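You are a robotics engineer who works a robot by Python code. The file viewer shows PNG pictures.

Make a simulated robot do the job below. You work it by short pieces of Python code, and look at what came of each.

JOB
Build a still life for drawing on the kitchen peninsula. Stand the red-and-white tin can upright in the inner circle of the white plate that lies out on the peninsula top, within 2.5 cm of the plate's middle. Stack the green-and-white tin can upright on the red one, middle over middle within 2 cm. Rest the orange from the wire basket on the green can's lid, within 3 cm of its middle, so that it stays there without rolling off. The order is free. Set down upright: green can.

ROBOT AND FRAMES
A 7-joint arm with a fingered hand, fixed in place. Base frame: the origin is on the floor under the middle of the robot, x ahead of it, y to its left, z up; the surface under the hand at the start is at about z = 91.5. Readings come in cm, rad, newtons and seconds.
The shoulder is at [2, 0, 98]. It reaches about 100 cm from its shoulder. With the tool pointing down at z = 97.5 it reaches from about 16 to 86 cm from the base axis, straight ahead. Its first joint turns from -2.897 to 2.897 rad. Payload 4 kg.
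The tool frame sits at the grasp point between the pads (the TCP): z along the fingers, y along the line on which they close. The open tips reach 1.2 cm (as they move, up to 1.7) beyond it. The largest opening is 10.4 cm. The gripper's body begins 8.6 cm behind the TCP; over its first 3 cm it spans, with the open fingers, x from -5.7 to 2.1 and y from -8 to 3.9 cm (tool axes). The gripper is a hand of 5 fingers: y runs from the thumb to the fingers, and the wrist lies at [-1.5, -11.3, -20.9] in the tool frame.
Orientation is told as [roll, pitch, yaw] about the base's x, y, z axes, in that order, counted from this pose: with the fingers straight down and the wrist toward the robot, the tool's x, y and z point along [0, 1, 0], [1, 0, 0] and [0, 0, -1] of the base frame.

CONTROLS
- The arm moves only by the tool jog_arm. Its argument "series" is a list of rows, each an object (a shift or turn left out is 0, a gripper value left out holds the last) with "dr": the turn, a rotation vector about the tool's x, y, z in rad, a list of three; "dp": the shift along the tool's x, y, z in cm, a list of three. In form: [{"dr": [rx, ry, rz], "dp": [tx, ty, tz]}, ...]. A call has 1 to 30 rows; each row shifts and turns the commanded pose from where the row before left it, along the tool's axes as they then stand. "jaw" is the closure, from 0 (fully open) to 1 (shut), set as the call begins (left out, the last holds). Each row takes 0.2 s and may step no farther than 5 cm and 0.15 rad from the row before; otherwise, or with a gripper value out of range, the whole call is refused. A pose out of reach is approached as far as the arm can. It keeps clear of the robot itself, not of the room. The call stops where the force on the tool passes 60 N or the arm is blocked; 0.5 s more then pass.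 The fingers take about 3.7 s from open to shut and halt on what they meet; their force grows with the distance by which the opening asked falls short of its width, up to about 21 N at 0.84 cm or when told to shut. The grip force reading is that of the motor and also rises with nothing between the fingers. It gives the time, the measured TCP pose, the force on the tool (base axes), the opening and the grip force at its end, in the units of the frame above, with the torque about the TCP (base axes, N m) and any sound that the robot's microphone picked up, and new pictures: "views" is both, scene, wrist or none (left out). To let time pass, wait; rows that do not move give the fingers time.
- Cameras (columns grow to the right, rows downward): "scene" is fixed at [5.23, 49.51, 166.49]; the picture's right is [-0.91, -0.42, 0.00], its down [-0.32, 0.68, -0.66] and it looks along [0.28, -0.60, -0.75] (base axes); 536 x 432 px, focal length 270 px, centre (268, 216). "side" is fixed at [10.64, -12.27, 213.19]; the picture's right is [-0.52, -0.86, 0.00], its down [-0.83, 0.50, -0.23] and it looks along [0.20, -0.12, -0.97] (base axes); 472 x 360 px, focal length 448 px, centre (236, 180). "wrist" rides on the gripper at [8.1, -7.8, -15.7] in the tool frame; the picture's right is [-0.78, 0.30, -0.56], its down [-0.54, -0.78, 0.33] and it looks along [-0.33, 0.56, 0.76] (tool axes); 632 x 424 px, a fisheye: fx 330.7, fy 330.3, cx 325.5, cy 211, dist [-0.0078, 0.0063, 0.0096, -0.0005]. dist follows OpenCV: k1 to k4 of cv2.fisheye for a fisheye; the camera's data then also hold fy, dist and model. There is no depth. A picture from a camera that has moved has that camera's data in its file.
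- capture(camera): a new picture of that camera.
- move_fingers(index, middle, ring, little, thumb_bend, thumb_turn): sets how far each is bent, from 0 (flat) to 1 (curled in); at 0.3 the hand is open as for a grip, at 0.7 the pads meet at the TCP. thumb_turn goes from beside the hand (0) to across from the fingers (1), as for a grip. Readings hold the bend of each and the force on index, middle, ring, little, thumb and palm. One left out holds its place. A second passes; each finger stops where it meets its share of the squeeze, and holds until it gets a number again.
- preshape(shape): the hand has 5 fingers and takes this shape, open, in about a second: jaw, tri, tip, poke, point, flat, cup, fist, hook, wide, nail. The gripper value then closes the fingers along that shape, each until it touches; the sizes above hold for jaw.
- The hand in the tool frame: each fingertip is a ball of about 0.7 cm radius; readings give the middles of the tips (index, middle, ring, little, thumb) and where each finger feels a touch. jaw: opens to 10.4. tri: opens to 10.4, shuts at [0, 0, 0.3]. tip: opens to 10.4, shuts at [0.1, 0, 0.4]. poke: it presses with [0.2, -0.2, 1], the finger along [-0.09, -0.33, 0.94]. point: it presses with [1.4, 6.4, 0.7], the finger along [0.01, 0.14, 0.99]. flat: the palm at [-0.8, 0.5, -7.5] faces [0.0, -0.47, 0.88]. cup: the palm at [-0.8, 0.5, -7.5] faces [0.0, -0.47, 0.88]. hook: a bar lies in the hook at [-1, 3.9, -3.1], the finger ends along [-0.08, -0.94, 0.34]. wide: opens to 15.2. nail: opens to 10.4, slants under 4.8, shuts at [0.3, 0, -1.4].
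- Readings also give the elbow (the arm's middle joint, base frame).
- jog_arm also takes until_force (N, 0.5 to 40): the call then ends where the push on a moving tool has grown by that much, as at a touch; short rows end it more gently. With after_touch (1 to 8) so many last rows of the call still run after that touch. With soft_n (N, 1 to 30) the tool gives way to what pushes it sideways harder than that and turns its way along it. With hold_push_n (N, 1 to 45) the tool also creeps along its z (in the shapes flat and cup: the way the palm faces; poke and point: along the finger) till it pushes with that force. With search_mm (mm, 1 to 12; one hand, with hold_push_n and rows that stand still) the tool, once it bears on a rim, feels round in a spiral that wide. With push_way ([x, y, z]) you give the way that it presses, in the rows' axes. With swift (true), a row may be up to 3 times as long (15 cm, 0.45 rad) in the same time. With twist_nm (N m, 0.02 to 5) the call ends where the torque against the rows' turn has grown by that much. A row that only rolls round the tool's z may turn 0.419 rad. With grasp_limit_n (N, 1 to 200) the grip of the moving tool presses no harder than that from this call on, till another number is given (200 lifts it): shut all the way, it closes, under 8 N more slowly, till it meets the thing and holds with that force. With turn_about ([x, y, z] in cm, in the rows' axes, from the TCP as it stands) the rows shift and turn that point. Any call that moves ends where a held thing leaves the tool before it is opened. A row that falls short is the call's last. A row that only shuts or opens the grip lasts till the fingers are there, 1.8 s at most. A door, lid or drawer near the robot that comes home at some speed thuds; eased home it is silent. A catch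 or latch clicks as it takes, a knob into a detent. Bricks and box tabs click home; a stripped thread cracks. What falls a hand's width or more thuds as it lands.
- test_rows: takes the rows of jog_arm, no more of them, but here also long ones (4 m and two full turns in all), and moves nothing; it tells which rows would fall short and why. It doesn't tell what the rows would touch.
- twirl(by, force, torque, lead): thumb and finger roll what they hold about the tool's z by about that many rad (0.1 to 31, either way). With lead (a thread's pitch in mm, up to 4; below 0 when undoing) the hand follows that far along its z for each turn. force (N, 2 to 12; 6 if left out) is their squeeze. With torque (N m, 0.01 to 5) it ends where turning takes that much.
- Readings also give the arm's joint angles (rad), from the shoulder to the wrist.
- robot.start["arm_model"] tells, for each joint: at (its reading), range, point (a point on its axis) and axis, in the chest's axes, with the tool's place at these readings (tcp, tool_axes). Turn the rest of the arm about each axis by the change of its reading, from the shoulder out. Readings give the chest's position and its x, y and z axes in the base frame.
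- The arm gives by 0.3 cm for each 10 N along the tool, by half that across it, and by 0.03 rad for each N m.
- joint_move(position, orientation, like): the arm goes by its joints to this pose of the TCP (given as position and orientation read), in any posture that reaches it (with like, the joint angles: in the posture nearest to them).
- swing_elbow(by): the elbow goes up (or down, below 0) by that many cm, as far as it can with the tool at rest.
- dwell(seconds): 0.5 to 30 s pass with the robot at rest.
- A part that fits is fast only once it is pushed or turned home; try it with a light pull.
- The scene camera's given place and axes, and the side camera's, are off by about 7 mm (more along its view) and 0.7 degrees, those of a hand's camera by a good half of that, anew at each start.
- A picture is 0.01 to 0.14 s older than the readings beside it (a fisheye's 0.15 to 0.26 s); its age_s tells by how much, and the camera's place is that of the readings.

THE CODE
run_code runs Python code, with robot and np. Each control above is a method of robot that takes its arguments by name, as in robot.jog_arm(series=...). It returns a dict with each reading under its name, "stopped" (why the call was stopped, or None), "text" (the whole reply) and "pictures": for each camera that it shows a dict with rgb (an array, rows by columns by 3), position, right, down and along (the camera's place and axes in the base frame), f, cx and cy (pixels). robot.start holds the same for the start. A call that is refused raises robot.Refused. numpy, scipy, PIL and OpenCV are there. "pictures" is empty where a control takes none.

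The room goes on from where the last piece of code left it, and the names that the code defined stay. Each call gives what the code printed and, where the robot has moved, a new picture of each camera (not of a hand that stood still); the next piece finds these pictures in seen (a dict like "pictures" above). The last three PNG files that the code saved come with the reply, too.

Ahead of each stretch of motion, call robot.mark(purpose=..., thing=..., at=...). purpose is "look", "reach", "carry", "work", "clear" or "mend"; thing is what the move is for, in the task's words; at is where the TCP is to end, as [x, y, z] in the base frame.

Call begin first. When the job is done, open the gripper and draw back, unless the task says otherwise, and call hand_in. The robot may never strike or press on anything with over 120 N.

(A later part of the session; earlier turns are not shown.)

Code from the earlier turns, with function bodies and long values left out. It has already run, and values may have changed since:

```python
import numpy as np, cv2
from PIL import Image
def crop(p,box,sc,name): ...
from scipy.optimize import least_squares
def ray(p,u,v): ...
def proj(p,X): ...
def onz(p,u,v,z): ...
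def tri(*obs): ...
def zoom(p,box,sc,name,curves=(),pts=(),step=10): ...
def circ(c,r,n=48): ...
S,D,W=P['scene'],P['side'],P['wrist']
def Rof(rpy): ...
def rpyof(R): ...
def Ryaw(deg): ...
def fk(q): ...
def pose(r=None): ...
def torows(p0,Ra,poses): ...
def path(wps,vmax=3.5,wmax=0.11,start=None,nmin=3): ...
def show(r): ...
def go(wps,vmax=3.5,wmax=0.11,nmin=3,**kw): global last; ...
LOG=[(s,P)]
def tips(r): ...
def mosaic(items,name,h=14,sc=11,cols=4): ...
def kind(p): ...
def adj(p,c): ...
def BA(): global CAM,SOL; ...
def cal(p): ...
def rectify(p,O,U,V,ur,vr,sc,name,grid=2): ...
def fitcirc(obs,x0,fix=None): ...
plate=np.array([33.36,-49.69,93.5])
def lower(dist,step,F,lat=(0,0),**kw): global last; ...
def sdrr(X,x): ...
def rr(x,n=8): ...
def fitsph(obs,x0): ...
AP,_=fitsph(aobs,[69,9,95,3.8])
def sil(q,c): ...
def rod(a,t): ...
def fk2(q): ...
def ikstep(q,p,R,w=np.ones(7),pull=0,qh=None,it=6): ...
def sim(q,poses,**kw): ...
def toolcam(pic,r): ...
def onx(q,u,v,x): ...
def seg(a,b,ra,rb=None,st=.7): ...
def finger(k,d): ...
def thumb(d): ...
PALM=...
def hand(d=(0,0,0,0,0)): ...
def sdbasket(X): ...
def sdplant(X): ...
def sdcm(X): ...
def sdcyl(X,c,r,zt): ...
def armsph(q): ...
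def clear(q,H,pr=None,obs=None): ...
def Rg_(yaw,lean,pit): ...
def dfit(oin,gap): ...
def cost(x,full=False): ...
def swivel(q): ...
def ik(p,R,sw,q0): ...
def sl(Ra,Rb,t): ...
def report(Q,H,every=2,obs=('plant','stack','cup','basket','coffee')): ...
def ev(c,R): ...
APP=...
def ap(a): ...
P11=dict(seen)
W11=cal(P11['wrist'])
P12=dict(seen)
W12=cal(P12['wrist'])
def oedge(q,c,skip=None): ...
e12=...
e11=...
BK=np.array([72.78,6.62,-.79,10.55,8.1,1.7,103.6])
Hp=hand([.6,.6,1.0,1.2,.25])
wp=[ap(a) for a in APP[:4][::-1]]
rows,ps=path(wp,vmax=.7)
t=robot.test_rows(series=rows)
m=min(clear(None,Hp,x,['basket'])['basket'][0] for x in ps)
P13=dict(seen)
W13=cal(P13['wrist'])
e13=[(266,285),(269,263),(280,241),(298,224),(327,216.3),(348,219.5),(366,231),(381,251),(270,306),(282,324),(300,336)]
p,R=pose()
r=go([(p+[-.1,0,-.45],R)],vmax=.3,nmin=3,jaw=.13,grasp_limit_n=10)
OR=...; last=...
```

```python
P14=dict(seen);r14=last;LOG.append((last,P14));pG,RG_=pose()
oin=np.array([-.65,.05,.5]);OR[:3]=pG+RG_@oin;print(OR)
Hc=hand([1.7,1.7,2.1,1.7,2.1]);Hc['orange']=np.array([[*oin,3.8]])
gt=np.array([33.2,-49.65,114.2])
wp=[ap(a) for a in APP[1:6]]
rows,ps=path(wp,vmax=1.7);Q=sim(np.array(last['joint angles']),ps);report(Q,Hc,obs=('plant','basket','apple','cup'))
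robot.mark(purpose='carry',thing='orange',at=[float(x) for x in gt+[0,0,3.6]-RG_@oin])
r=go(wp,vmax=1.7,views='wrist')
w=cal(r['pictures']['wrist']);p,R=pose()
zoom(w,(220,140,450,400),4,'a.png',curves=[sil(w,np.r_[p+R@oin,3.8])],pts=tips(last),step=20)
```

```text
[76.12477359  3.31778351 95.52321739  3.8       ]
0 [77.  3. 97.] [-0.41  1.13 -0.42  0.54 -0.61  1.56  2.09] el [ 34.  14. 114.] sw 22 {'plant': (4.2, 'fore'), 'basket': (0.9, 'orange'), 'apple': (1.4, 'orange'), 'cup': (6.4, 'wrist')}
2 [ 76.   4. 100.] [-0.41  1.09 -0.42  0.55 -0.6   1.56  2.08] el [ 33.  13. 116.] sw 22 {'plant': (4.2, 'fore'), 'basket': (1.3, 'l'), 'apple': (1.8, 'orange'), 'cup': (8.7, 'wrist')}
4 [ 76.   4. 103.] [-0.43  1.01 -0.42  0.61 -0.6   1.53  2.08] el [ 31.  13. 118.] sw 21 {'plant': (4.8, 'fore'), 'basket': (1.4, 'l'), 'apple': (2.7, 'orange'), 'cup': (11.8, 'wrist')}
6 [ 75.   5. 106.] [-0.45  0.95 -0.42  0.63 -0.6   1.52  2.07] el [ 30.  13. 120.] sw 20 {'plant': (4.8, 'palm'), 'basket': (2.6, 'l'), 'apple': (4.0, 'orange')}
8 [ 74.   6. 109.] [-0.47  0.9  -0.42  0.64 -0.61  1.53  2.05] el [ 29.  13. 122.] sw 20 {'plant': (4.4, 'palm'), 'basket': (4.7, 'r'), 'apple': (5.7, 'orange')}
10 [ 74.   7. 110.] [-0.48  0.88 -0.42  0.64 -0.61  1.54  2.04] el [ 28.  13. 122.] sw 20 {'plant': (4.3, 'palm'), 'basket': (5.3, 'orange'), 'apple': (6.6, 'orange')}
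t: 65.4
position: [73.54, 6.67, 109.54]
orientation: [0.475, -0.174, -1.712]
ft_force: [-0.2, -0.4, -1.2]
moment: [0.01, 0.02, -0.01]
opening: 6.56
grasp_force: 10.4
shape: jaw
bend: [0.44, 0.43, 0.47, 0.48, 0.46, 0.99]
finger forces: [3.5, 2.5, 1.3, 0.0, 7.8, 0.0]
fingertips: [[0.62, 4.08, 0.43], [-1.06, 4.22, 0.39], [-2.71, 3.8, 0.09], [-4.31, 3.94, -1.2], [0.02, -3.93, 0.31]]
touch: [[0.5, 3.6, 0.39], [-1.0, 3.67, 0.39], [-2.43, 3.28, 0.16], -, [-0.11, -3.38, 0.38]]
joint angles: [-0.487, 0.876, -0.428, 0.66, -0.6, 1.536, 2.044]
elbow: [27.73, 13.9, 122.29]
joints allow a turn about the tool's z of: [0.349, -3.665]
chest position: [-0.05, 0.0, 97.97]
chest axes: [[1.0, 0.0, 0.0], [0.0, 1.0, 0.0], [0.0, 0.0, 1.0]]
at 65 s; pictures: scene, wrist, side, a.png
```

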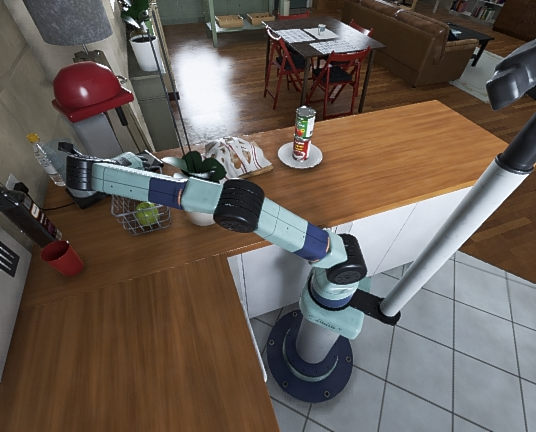

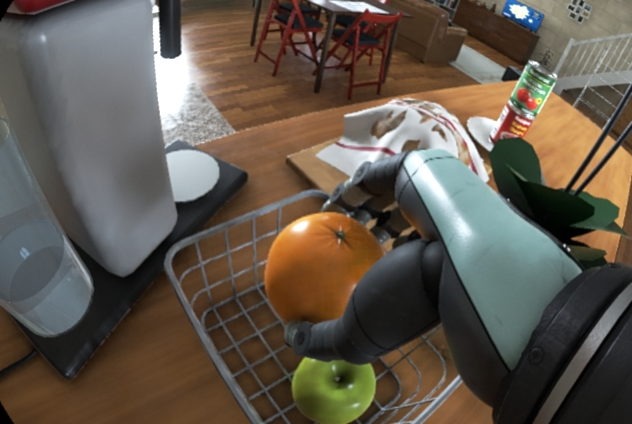

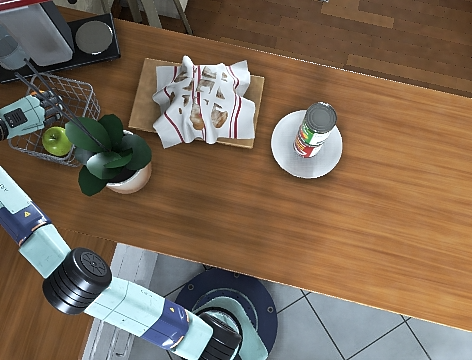

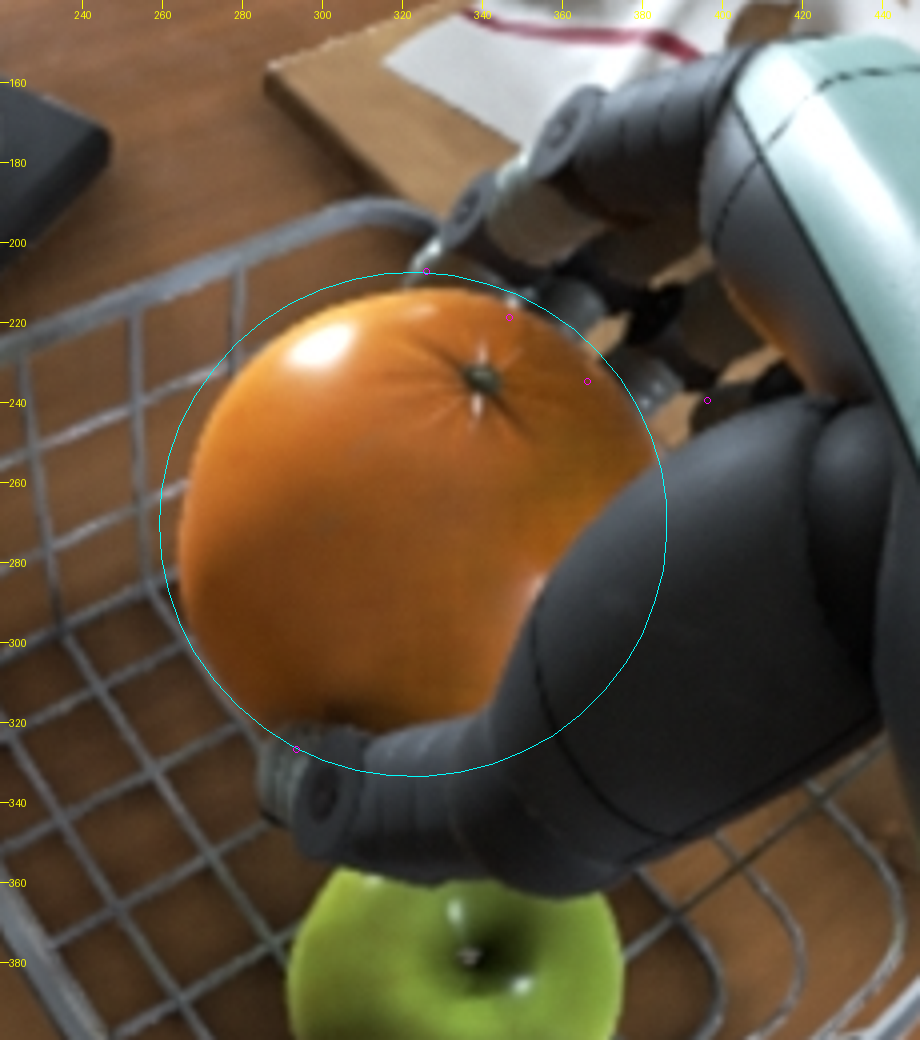

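```python
Rf=rod([0,0,1],np.radians(18))@RG_
tgh=gt+[0,0,3.6+3.0]-Rf@oin
wp=[ap(APP[6]),ap(APP[7]),([55,19.5,118.5],Rg_(-86,22,-8)),([42,18,122],Rg_(-83,19,-7)),([35,5,123],Rg_(-79,16,-7)),([34,-20,124],Rg_(-77,17,-11)),([tgh[0],tgh[1]+6,124.3],Rf),(tgh,Rf)]
rows,ps=path(wp,vmax=4.4);print(len(rows))
Q=sim(np.array(last['joint angles']),ps);report(Q,Hc)
print(robot.test_rows(series=rows)['text'])
```

```text
28
0 [ 73.   8. 110.] [-0.5   0.86 -0.43  0.66 -0.6   1.54  2.04] el [ 27.  14. 123.] sw 20 {'plant': (4.4, 'palm'), 'basket': (5.7, 'orange')}
2 [ 69.  12. 113.] [-0.61  0.75 -0.42  0.76 -0.62  1.57  2.04] el [ 23.  15. 126.] sw 18 {'plant': (5.4, 'r'), 'basket': (5.5, 'orange')}
4 [ 62.  17. 116.] [-0.75  0.62 -0.41  0.88 -0.64  1.64  2.05] el [ 18.  15. 129.] sw 16 {'plant': (7.7, 'm'), 'basket': (8.3, 'orange')}
6 [ 55.  19. 119.] [-0.89  0.47 -0.4   1.03 -0.68  1.73  2.08] el [ 13.  13. 132.] sw 13 {'plant': (8.1, 'm')}
8 [ 47.  19. 121.] [-1.02  0.27 -0.39  1.21 -0.73  1.81  2.13] el [  7.   9. 135.] sw 8 {'plant': (7.3, 'm')}
10 [ 39.  16. 122.] [-1.12  0.05 -0.35  1.4  -0.8   1.88  2.14] el [  3.   2. 136.] sw 2 {'plant': (6.8, 'i')}
12 [ 36.   8. 123.] [-1.12 -0.17 -0.35  1.58 -0.87  1.89  2.07] el [ -1.  -6. 135.] sw -6 {'plant': (5.9, 'orange')}
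14 [ 35.  -0. 123.] [-1.08 -0.34 -0.41  1.68 -0.97  1.85  1.94] el [ -4. -11. 134.] sw -15 {'plant': (6.5, 'orange')}
16 [ 34.  -9. 124.] [-1.03 -0.48 -0.49  1.73 -1.08  1.78  1.8 ] el [ -7. -15. 132.] sw -27 {'plant': (8.8, 'orange')}
18 [ 34. -17. 124.] [-0.99 -0.59 -0.59  1.75 -1.2   1.69  1.66] el [-10. -18. 130.] sw -42 {}
20 [ 34. -26. 124.] [-0.97 -0.67 -0.72  1.73 -1.31  1.58  1.53] el [-11. -20. 128.] sw -55 {}
22 [ 34. -34. 124.] [-0.98 -0.74 -0.85  1.68 -1.42  1.45  1.44] el [-12. -21. 126.] sw -64 {'stack': (10.4, 'orange')}
24 [ 34. -43. 124.] [-1.03 -0.8  -1.01  1.56 -1.5   1.34  1.34] el [-12. -23. 125.] sw -70 {'stack': (5.8, 'orange')}
26 [ 34. -48. 122.] [-1.08 -0.85 -1.12  1.51 -1.55  1.27  1.28] el [-12. -25. 123.] sw -73 {'stack': (3.3, 'orange')}
27 [ 34. -49. 121.] [-1.08 -0.87 -1.14  1.5  -1.56  1.25  1.27] el [-12. -26. 123.] sw -73 {'stack': (2.7, 'orange')}
every row is in reach
fingertips at the last pose, as now bent (base frame): [[34.9, -53.4, 122.2], [33.4, -53.9, 121.6], [31.7, -53.7, 121.1], [29.8, -53.9, 121.7], [33.5, -45.8, 119.9]]
at 65 s; pictures: scene, wrist, side
```

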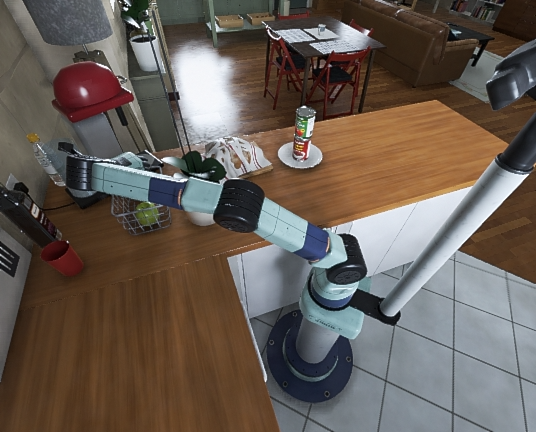

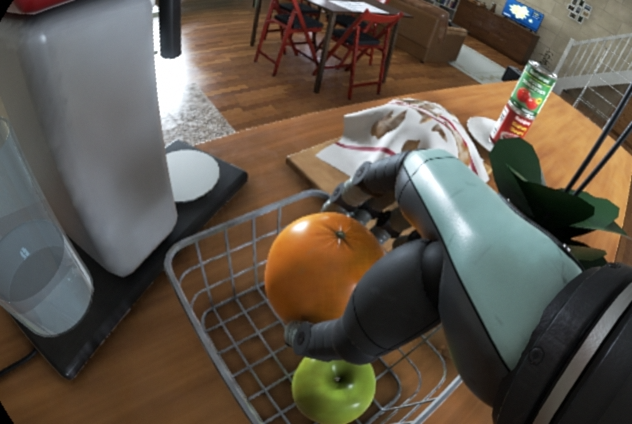

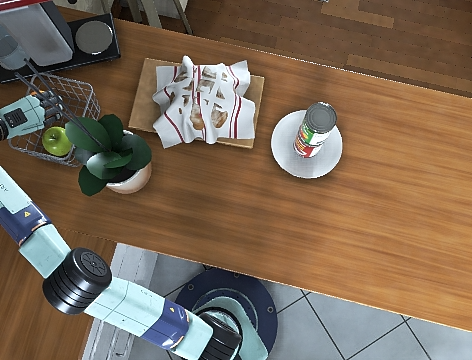

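```python
r=go(wp,vmax=4.15,views='wrist');print(tgh,rpyof(Rf))
w=cal(r['pictures']['wrist']);p,R=pose()
zoom(w,(180,160,450,424),4,'a.png',curves=[sil(w,np.r_[p+R@oin,3.7]),circ(gt,3.75),circ(gt-[0,0,11],3.75),circ(plate,10.1)],step=20)
```

```text
t: 71.7
position: [33.66, -49.46, 121.1]
orientation: [0.388, -0.272, -1.462]
ft_force: [0.3, -0.1, -1.9]
moment: [0.03, 0.01, -0.01]
opening: 6.45
grasp_force: 10.1
shape: jaw
bend: [0.44, 0.43, 0.47, 0.48, 0.47, 0.99]
finger forces: [4.0, 2.5, 1.8, 0.0, 8.4, 0.0]
fingertips: [[0.63, 4.08, 0.37], [-1.05, 4.2, 0.36], [-2.71, 3.65, 0.04], [-4.31, 3.94, -1.2], [0.02, -3.93, 0.31]]
touch: [[0.4, 3.6, 0.36], [-0.95, 3.72, 0.4], [-2.4, 3.26, 0.09], -, [-0.07, -3.42, 0.51]]
joint angles: [-1.059, -0.827, -1.176, 1.501, -1.504, 1.197, 1.269]
elbow: [-11.89, -24.36, 123.59]
joints allow a turn about the tool's z of: [1.571, -2.443]
chest position: [-0.05, 0.0, 97.97]
chest axes: [[1.0, 0.0, 0.0], [0.0, 1.0, 0.0], [0.0, 0.0, 1.0]]
[ 33.58590857 -49.36456082 121.46678261] [ 0.386      -0.279      -1.46484073]
at 72 s; pictures: scene, wrist, side, a.png
```

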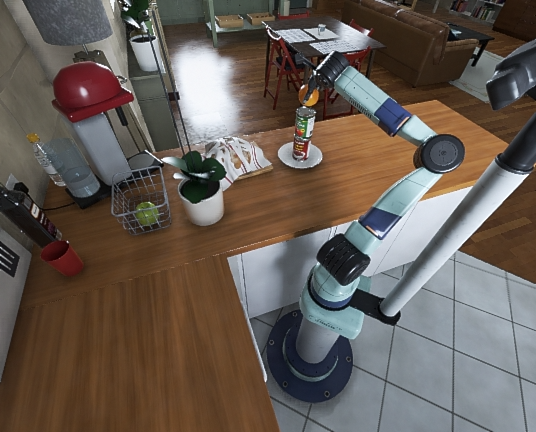

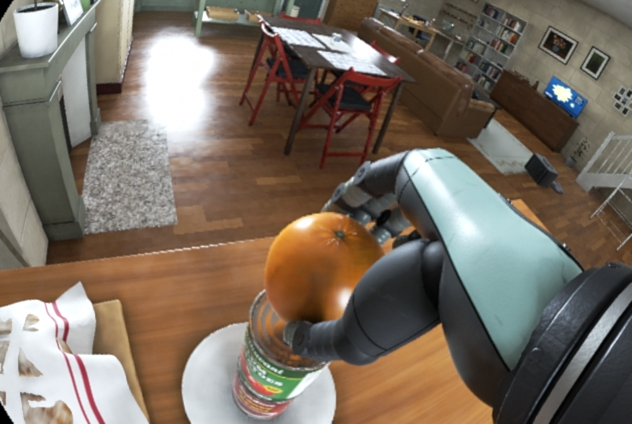

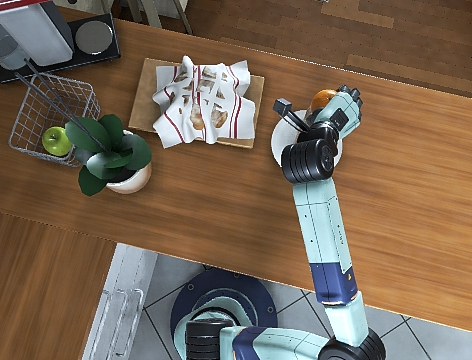

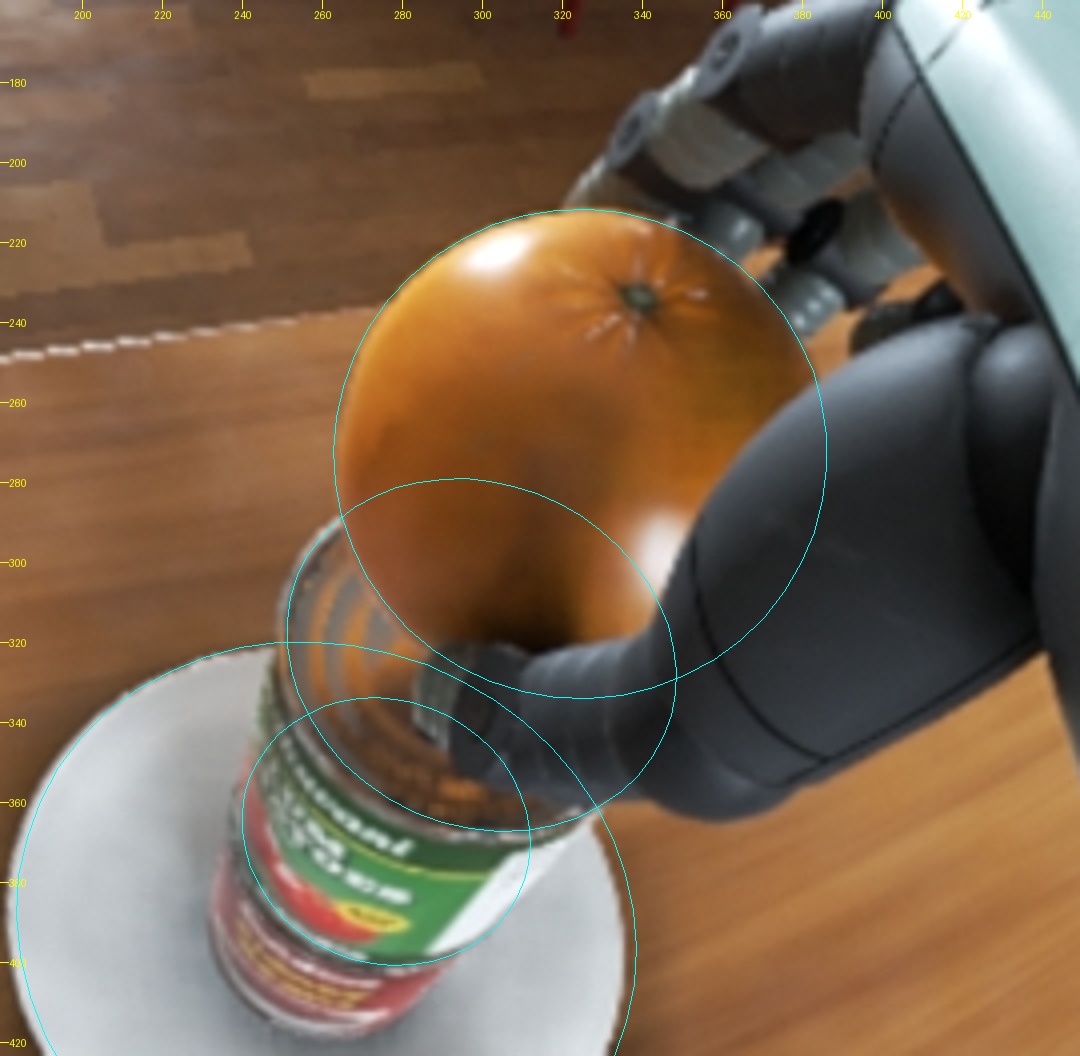

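```python
P15=dict(seen);LOG.append((last,P15));W15=cal(P15['wrist']);S15=cal(P15['scene'])
lid=[(248.3,316),(251,302),(262,289.5),(251,333),(260,348),(275,361),(295,369),(313,369),(327,364)]
print(fitcirc([(W15,lid)],[33.2,-49.6,114.2,3.75],{2:(114.15,.1),3:(3.74,.03)}))
eo=[(264.5,277),(268,253),(280,231),(300,216),(326,211.3),(348,215.5),(367,229),(382,252),(267,296),(274,309),(283,319)]
print(fitsph([(W15,eo)],np.r_[p+R@oin,3.7]))
def fitsphr(obs,x0,rad):
    o=least_squares(lambda x:[np.linalg.norm(np.cross(x-ray(q,u,v)[0],ray(q,u,v)[1]))-rad for q,e in obs for u,v in e],x0);return o.x.round(2)
for rad in(3.6,3.7,3.8): c=fitsphr([(W15,eo)],p+R@oin,rad);print(rad,c,R.T@(c-p))
print(p+R@oin)
zoom(S15,(280,70,340,150),13,'a.png',curves=[sil(S15,np.r_[p+R@oin,3.7]),circ(gt,3.75)])
```

```text
(array([ 33.31, -49.45, 114.2 ,   3.77]), 0.68)
(array([ 33.7 , -37.05, 135.96,   0.  ]), 0.0)
3.6 [ 33.27 -49.38 120.87] [-0.42226587 -0.17918472  0.03137471]
3.7 [ 33.26 -49.72 120.45] [-0.65294553  0.03249657  0.47191747]
3.8 [ 33.25 -50.07 120.03] [-0.88564073  0.25375326  0.91452161]
[ 33.27582882 -49.74195542 120.43073649]
at 72 s; pictures: a.png
```

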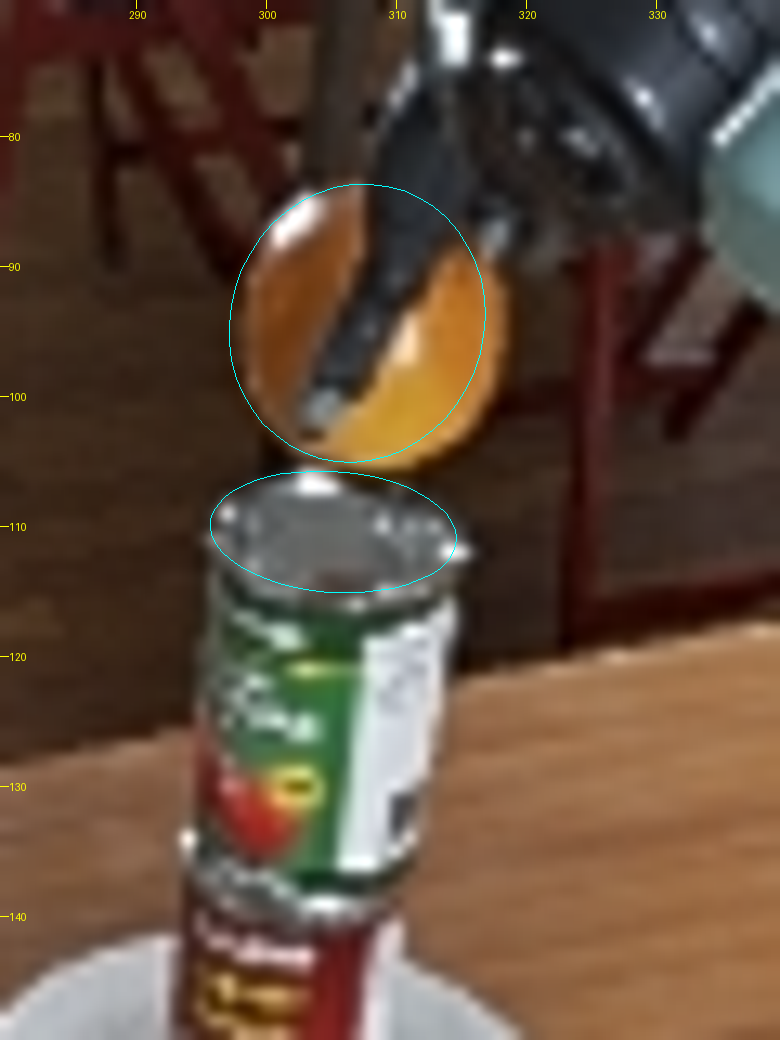

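```python
r=lower(3.6,0.15,2.5,lat=(.15,.3),views='wrist')
zoom(r['pictures']['wrist'],(180,160,450,424),4,'a.png',step=20)
S16=cal(robot.capture(camera='scene')['pictures']['scene']);zoom(S16,(280,70,340,150),13,'b.png')
```

```text
t: 76.7
position: [33.94, -49.22, 118.21]
orientation: [0.388, -0.272, -1.462]
ft_force: [-1.1, 0.1, -0.8]
moment: [0.01, 0.01, -0.01]
opening: 6.59
grasp_force: 10.2
shape: jaw
bend: [0.44, 0.43, 0.47, 0.48, 0.46, 0.99]
finger forces: [3.8, 2.6, 1.3, 0.0, 7.9, 0.0]
fingertips: [[0.63, 4.08, 0.37], [-1.05, 4.2, 0.36], [-2.71, 3.65, 0.04], [-4.31, 3.94, -1.2], [0.02, -3.93, 0.31]]
touch: [[0.53, 3.58, 0.37], [-1.02, 3.71, 0.32], [-2.44, 3.32, 0.14], -, [-0.03, -3.41, 0.49]]
joint angles: [-1.044, -0.848, -1.196, 1.578, -1.543, 1.164, 1.332]
elbow: [-12.49, -24.45, 123.04]
joints allow a turn about the tool's z of: [1.745, -2.618]
chest position: [-0.05, 0.0, 97.97]
chest axes: [[1.0, 0.0, 0.0], [0.0, 1.0, 0.0], [0.0, 0.0, 1.0]]
stopped in row 23: the force on the tool changed by as much as was asked; the commanded pose now lies on the row's line, as far along as the tool got
at 77 s; pictures: scene, wrist, side, a.png, b.png
```

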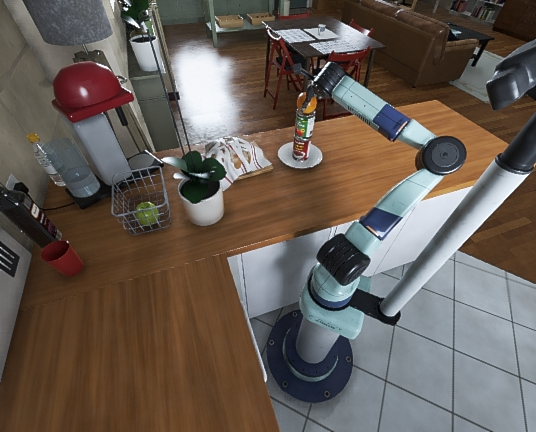

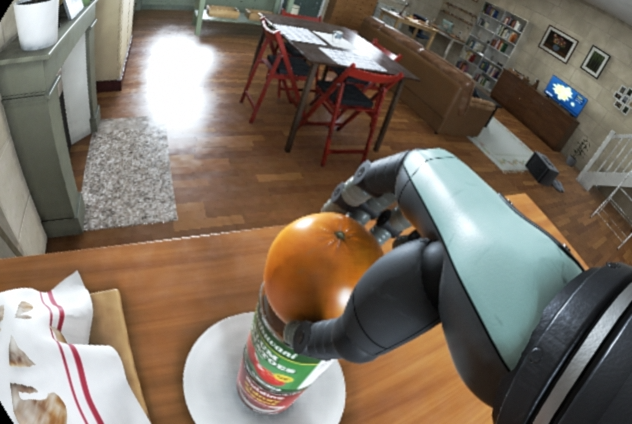

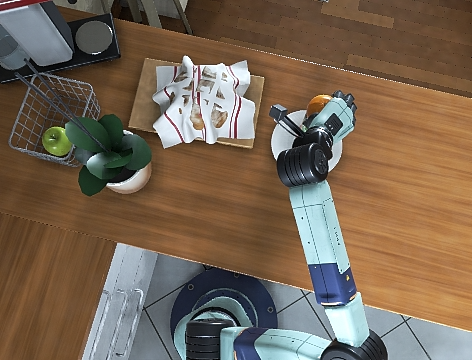

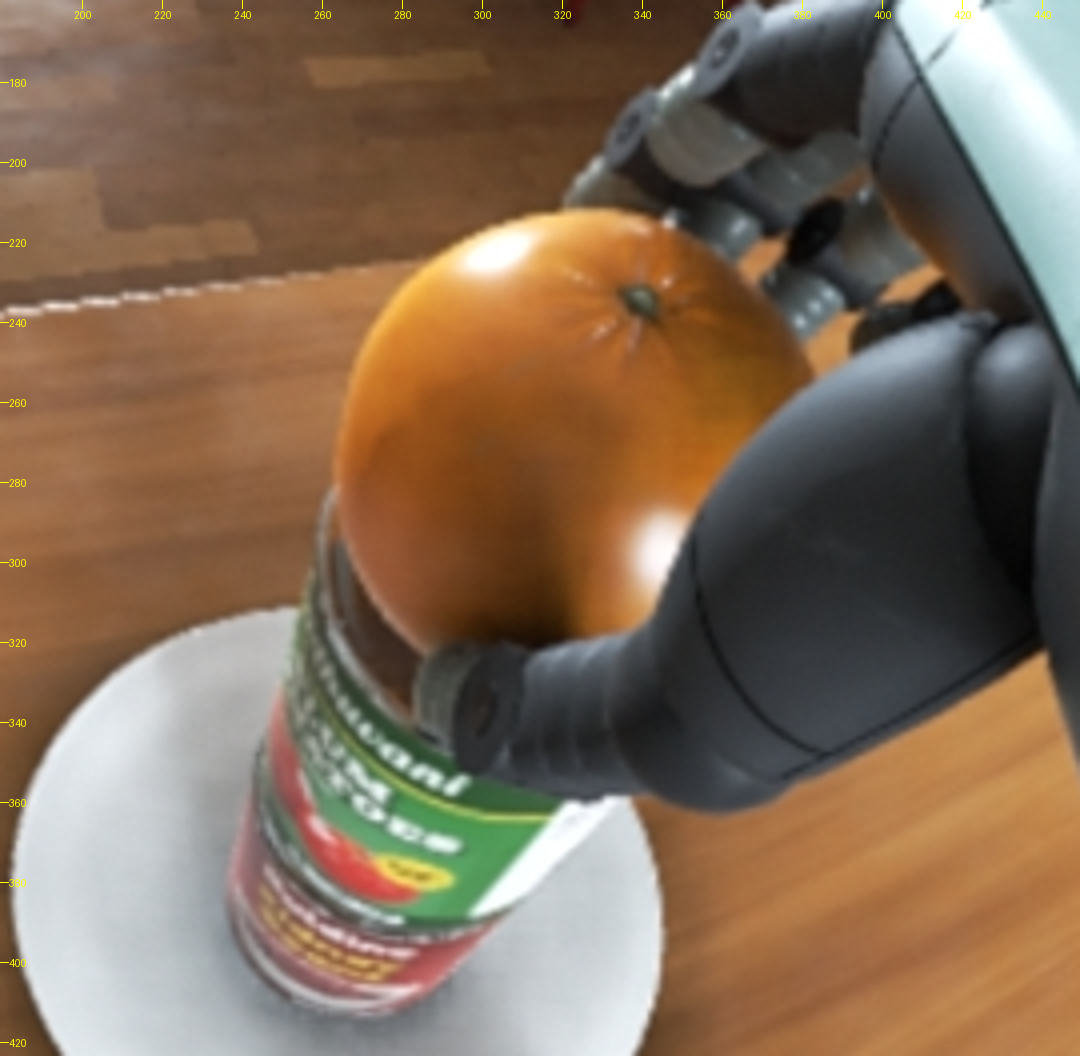

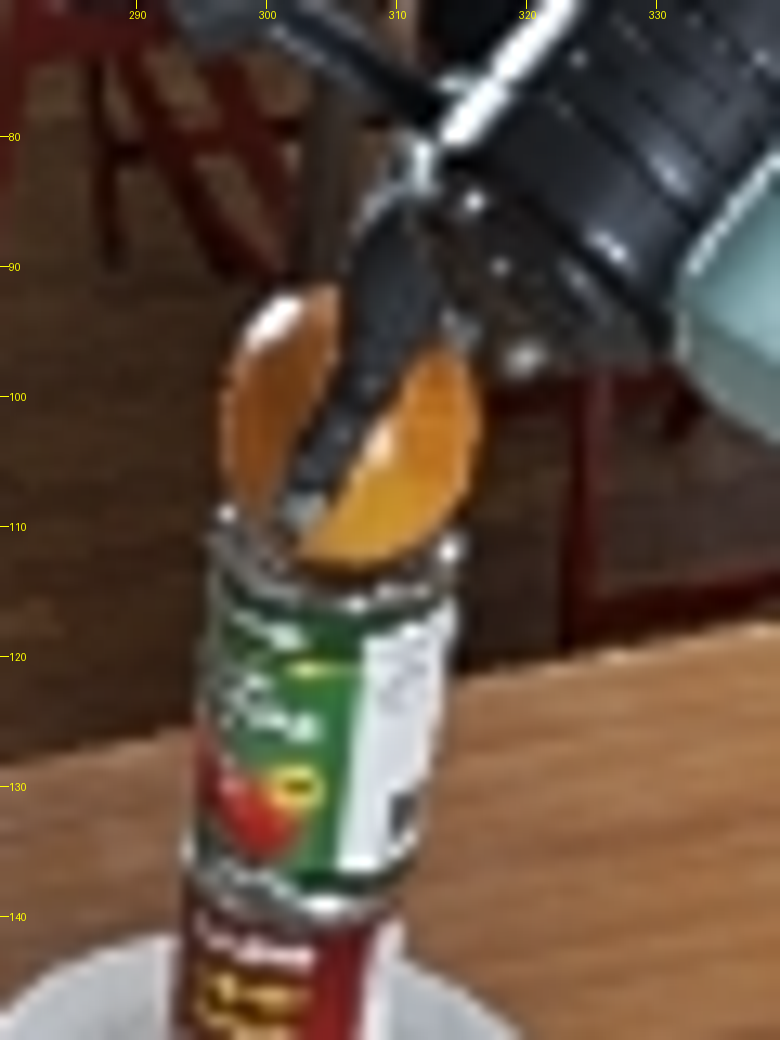

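```python
W16=seen['wrist'];p,R=pose()
robot.mark(purpose='clear',thing='orange',at=[float(x) for x in p])
last=robot.jog_arm(series=[{'dp':[0,0,0]}]*4,jaw=.2,views='wrist');print(last['text'])
W17=last['pictures']['wrist']
zoom(W17,(180,160,450,424),4,'a.png',step=20)
```

```text
t: 78.3
position: [33.94, -49.22, 118.21]
orientation: [0.388, -0.274, -1.462]
ft_force: [0.1, -0.4, 0.4]
mean force: [0.09, -0.02, -0.29]
moment: [0.01, -0.03, -0.01]
opening: 8.58
grasp_force: 0.0
shape: jaw
bend: [0.38, 0.38, 0.38, 0.39, 0.37, 0.98]
finger forces: [0.1, 0.0, 0.0, 0.0, 0.0, 0.0]
fingertips: [[0.6, 4.89, 0.39], [-1.08, 4.89, 0.44], [-2.72, 4.81, -0.06], [-4.18, 4.88, -1.48], [0.01, -5.0, 0.26]]
joint angles: [-1.044, -0.848, -1.196, 1.578, -1.543, 1.162, 1.333]
elbow: [-12.49, -24.45, 123.04]
joints allow a turn about the tool's z of: [1.745, -2.618]
chest position: [-0.05, 0.0, 97.97]
chest axes: [[1.0, 0.0, 0.0], [0.0, 1.0, 0.0], [0.0, 0.0, 1.0]]
at 78 s; pictures: scene, wrist, side, a.png
```

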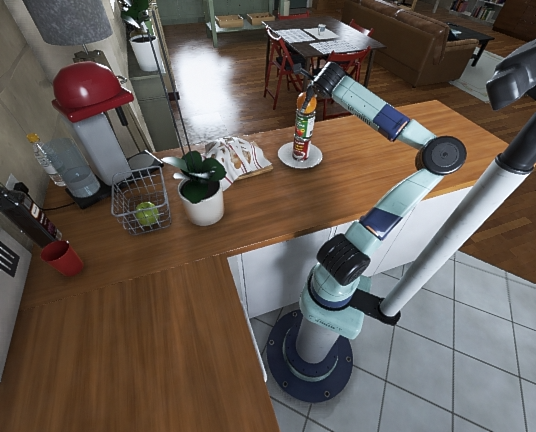

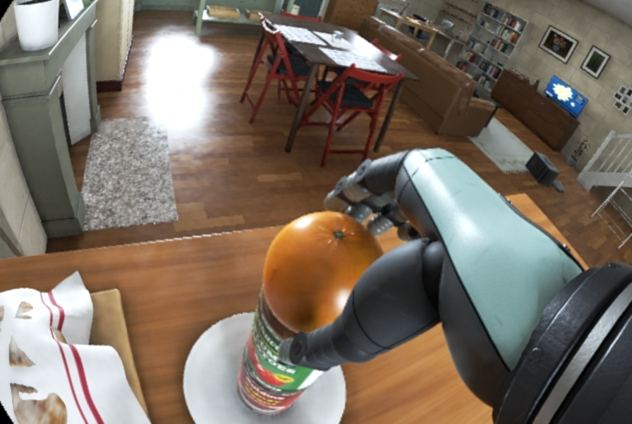

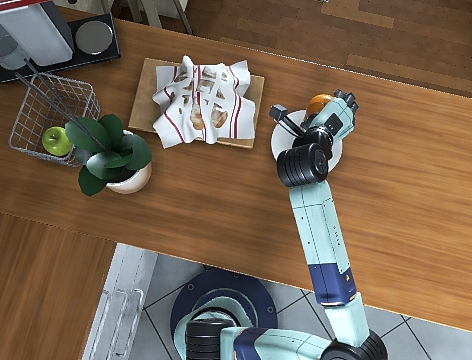

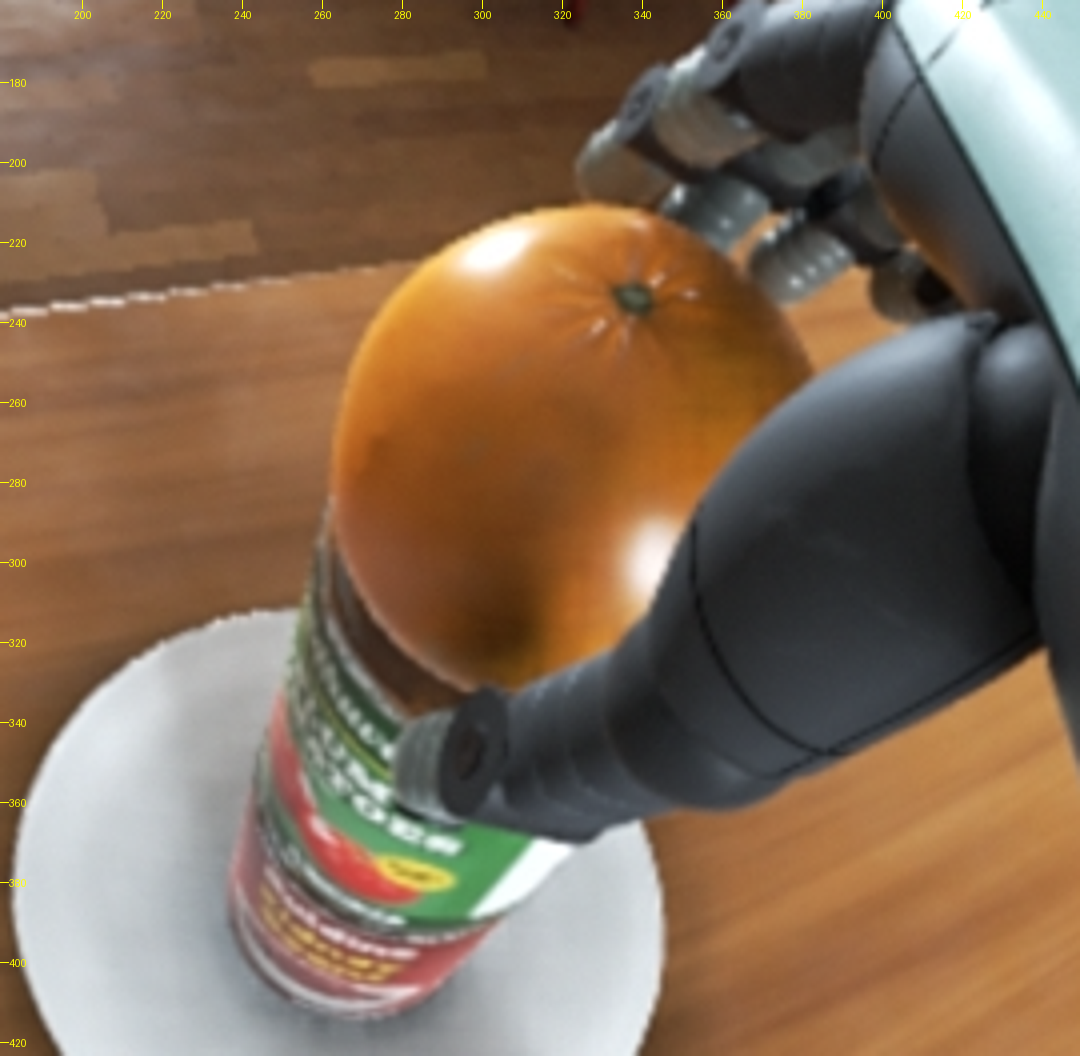

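```python
def stem(pic):
    g=cv2.GaussianBlur(pic['rgb'][220:250,322:354,0].astype(np.float32),(0,0),2);v,u=np.unravel_index(g[4:-4,4:-4].argmin(),g[4:-4,4:-4].shape);return np.array([u+326,v+224])
last=robot.dwell(seconds=1.5);W18=robot.capture(camera='wrist')['pictures']['wrist']
print(stem(W16),stem(W17),stem(W18),last['finger forces'])
if np.abs(stem(W18)-stem(W17)).max()<=1 and max(last['finger forces'])<.4:
    p,R=pose();u=-R[:,2]
    e=p+u*12+[-2,4,2]
    robot.mark(purpose='clear',thing='orange',at=[float(x) for x in e])
    r=go([(p+u*6,R),(e,R)],vmax=1.6,jaw=0,views='wrist')
    zoom(r['pictures']['wrist'],(150,200,400,424),4,'a.png',step=20)
```

```text
[340 236] [339 235] [339 235] [0.0, 0.0, 0.0, 0.0, 0.0, 0.0]
t: 82.9
position: [27.21, -42.67, 130.94]
orientation: [0.388, -0.274, -1.462]
ft_force: [0.1, -0.2, 0.7]
moment: [-0.01, -0.02, -0.01]
opening: 9.74
grasp_force: 0.0
shape: jaw
bend: [0.31, 0.3, 0.3, 0.3, 0.34, 0.97]
finger forces: [0.0, 0.0, 0.1, 0.0, 0.0, 0.0]
fingertips: [[0.58, 5.63, 0.33], [-1.13, 5.87, 0.41], [-2.85, 6.04, -0.04], [-4.25, 5.69, -1.91], [0.03, -5.84, 0.09]]
joint angles: [-0.857, -0.752, -0.874, 1.438, -1.349, 1.389, 1.147]
elbow: [-14.88, -19.5, 125.61]
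joints allow a turn about the tool's z of: [1.396, -2.443]
chest position: [-0.05, 0.0, 97.97]
chest axes: [[1.0, 0.0, 0.0], [0.0, 1.0, 0.0], [0.0, 0.0, 1.0]]
at 83 s; pictures: scene, wrist, side, a.png
```

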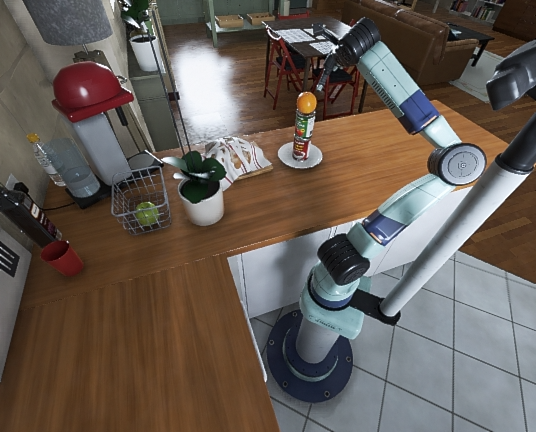

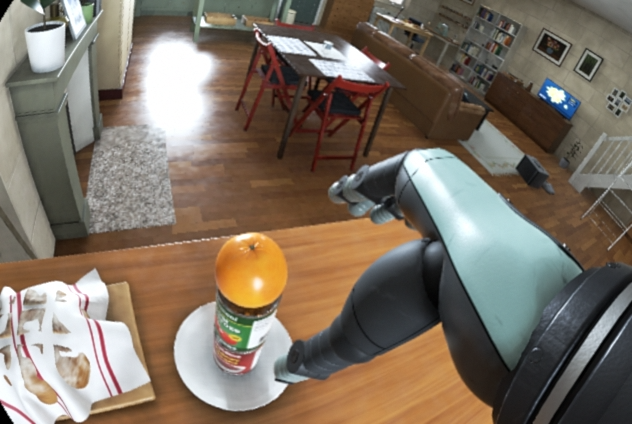

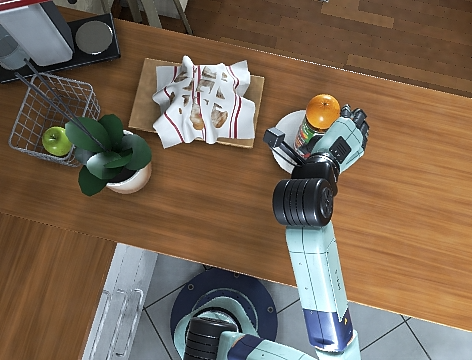

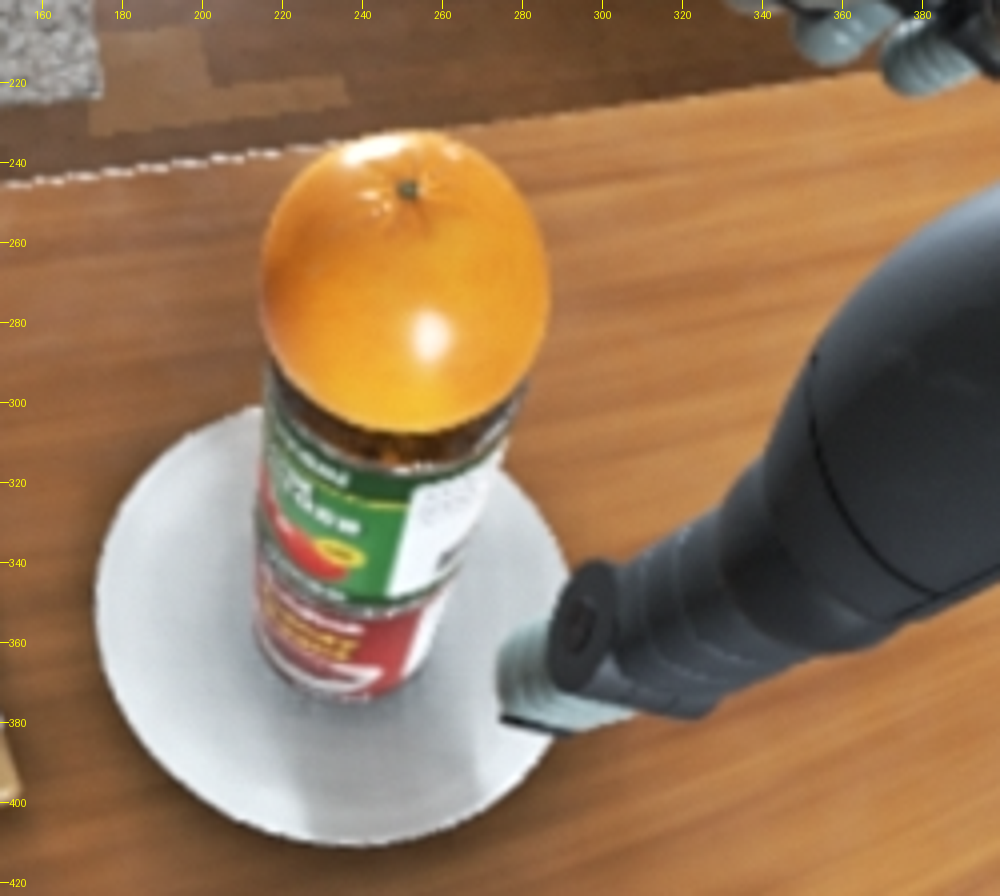

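```python
Wa=seen['wrist']
F={k:cal(robot.capture(camera=k)['pictures'][k]) for k in('wrist','scene','side')}
w=F['wrist']
print('orange',tri((w,250.7,269.8),(F['scene'],306,102.5),(F['side'],322,110.5)))
print('lid',fitcirc([(w,[(216,290),(222,304),(235,314),(250,318),(265,315),(276,306),(281,295)])],[33.2,-49.6,114.1,3.75],{2:(114.1,.02),3:(3.74,.03)}))
print('green bottom',fitcirc([(w,[(213.5,332),(220,344),(231,351),(242,353),(254,350.5),(263,343)])],[33.2,-49.6,103.2,3.75],{2:(103.2,.02),3:(3.74,.03)}))
print('red bottom',fitcirc([(w,[(213,358),(218,367),(227,373),(237,375),(248,372),(256,364)])],[33.2,-49.6,92.3,3.75],{2:(92.3,.02),3:(3.74,.03)}))
print('plate',fitcirc([(w,[(173,350),(181,323),(200,305.5),(180,380),(200,401),(237,411),(270,402),(287,385),(285,328)])],[33.2,-49.6,93.4,10],{2:(93.4,.02)}))
a=Wa['rgb'][225:315,205:295,0].astype(np.float32);b=w['rgb'][225:315,205:295,0].astype(np.float32);print('creep px',cv2.phaseCorrelate(a,b)[0])
M=np.zeros((432,1008,3),np.uint8);M[:360,:472]=np.abs(F['side']['rgb'].astype(int)-D['rgb']);M[:,472:]=np.abs(F['scene']['rgb'].astype(int)-S['rgb']);Image.fromarray(M).save('c.png')
zoom(F['scene'],(265,70,345,175),9,'b.png')
```

```text
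orange (array([ 33.41, -49.55, 117.33]), [0.28, 0.2, 0.17])
lid (array([ 33.28, -49.13, 114.1 ,   3.73]), 0.32)
green bottom (array([ 33.37, -49.1 , 103.2 ,   3.74]), 0.13)
red bottom (array([ 33.46, -49.21,  92.3 ,   3.74]), 0.21)
plate (array([ 33.72, -49.11,  93.4 ,  10.13]), 0.35)
creep px (-0.1377127989800826, -0.4809887602189775)
at 85 s; pictures: c.png, b.png
```

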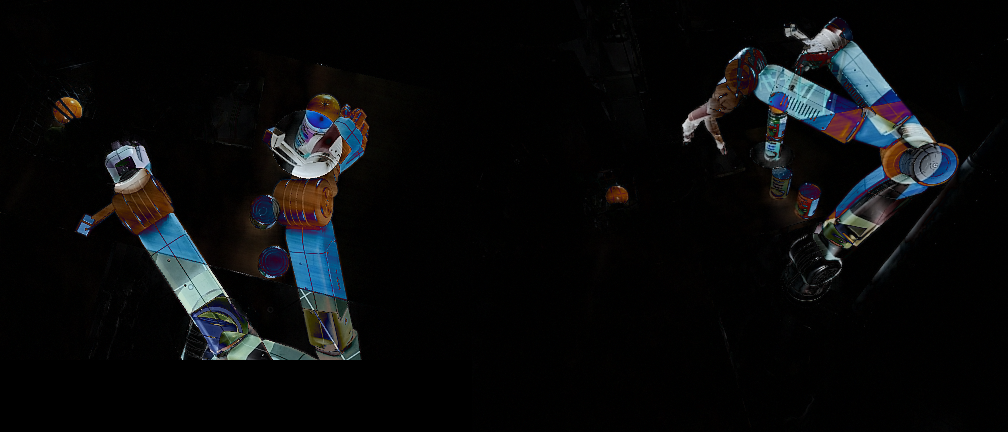

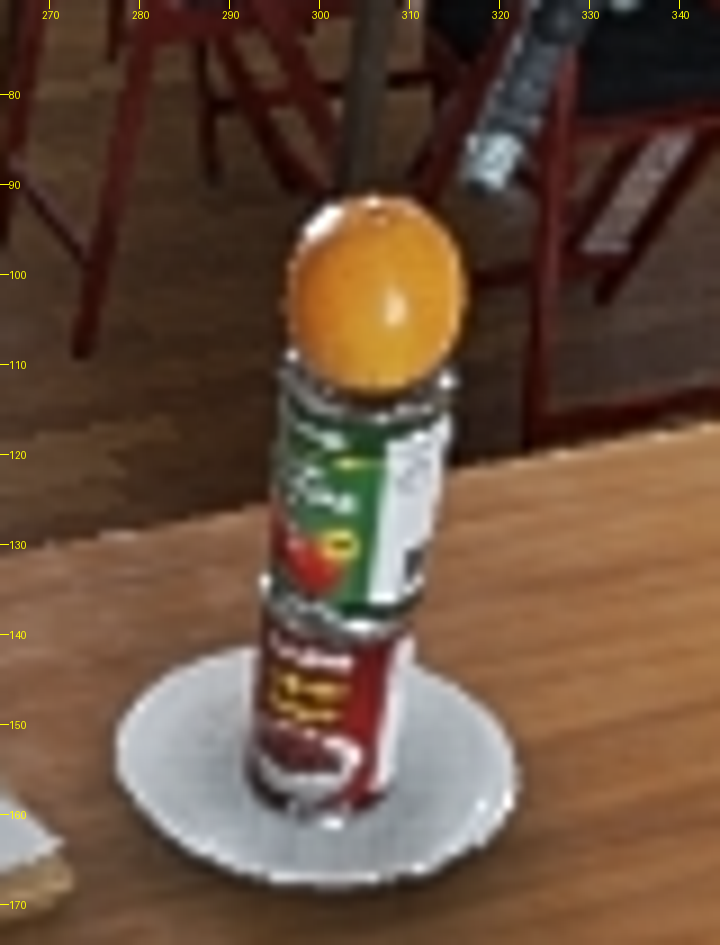

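```python
last=robot.dwell(seconds=3);w2=robot.capture(camera='wrist')['pictures']['wrist']
def st(pic):
    g=pic['rgb'][241:254,245:258,0].astype(float);m=np.clip(np.median(g)-g-25,0,None);v,u=np.mgrid[:13,:13];return round((m*u).sum()/m.sum(),2),round((m*v).sum()/m.sum(),2)
print(st(Wa),st(w),st(w2))
```

```text
(np.float64(6.79), np.float64(6.26)) (np.float64(6.57), np.float64(5.79)) (np.float64(6.57), np.float64(5.78))
at 90 s; pictures: scene, wrist, side
```

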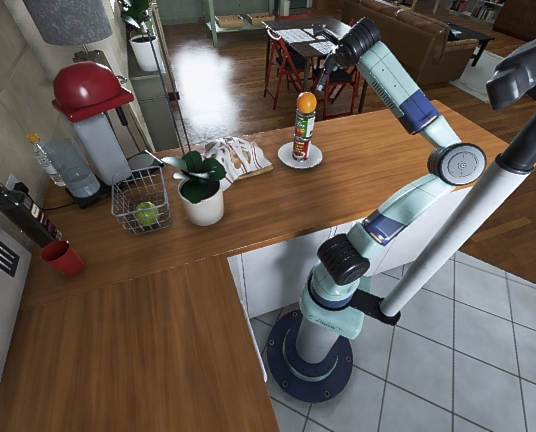

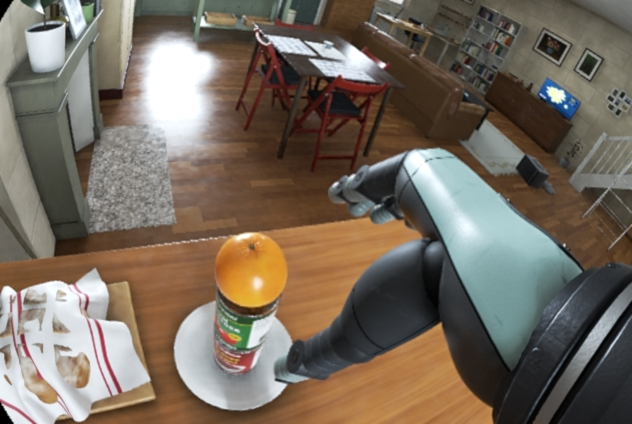

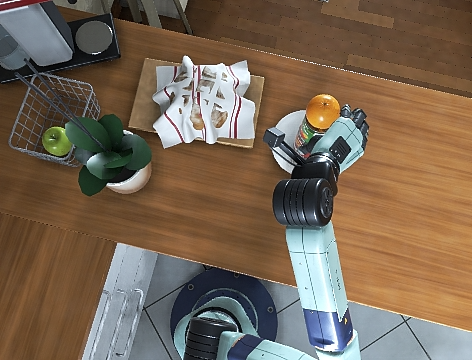

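Request:
hand_in()

```text
Handed in.
```

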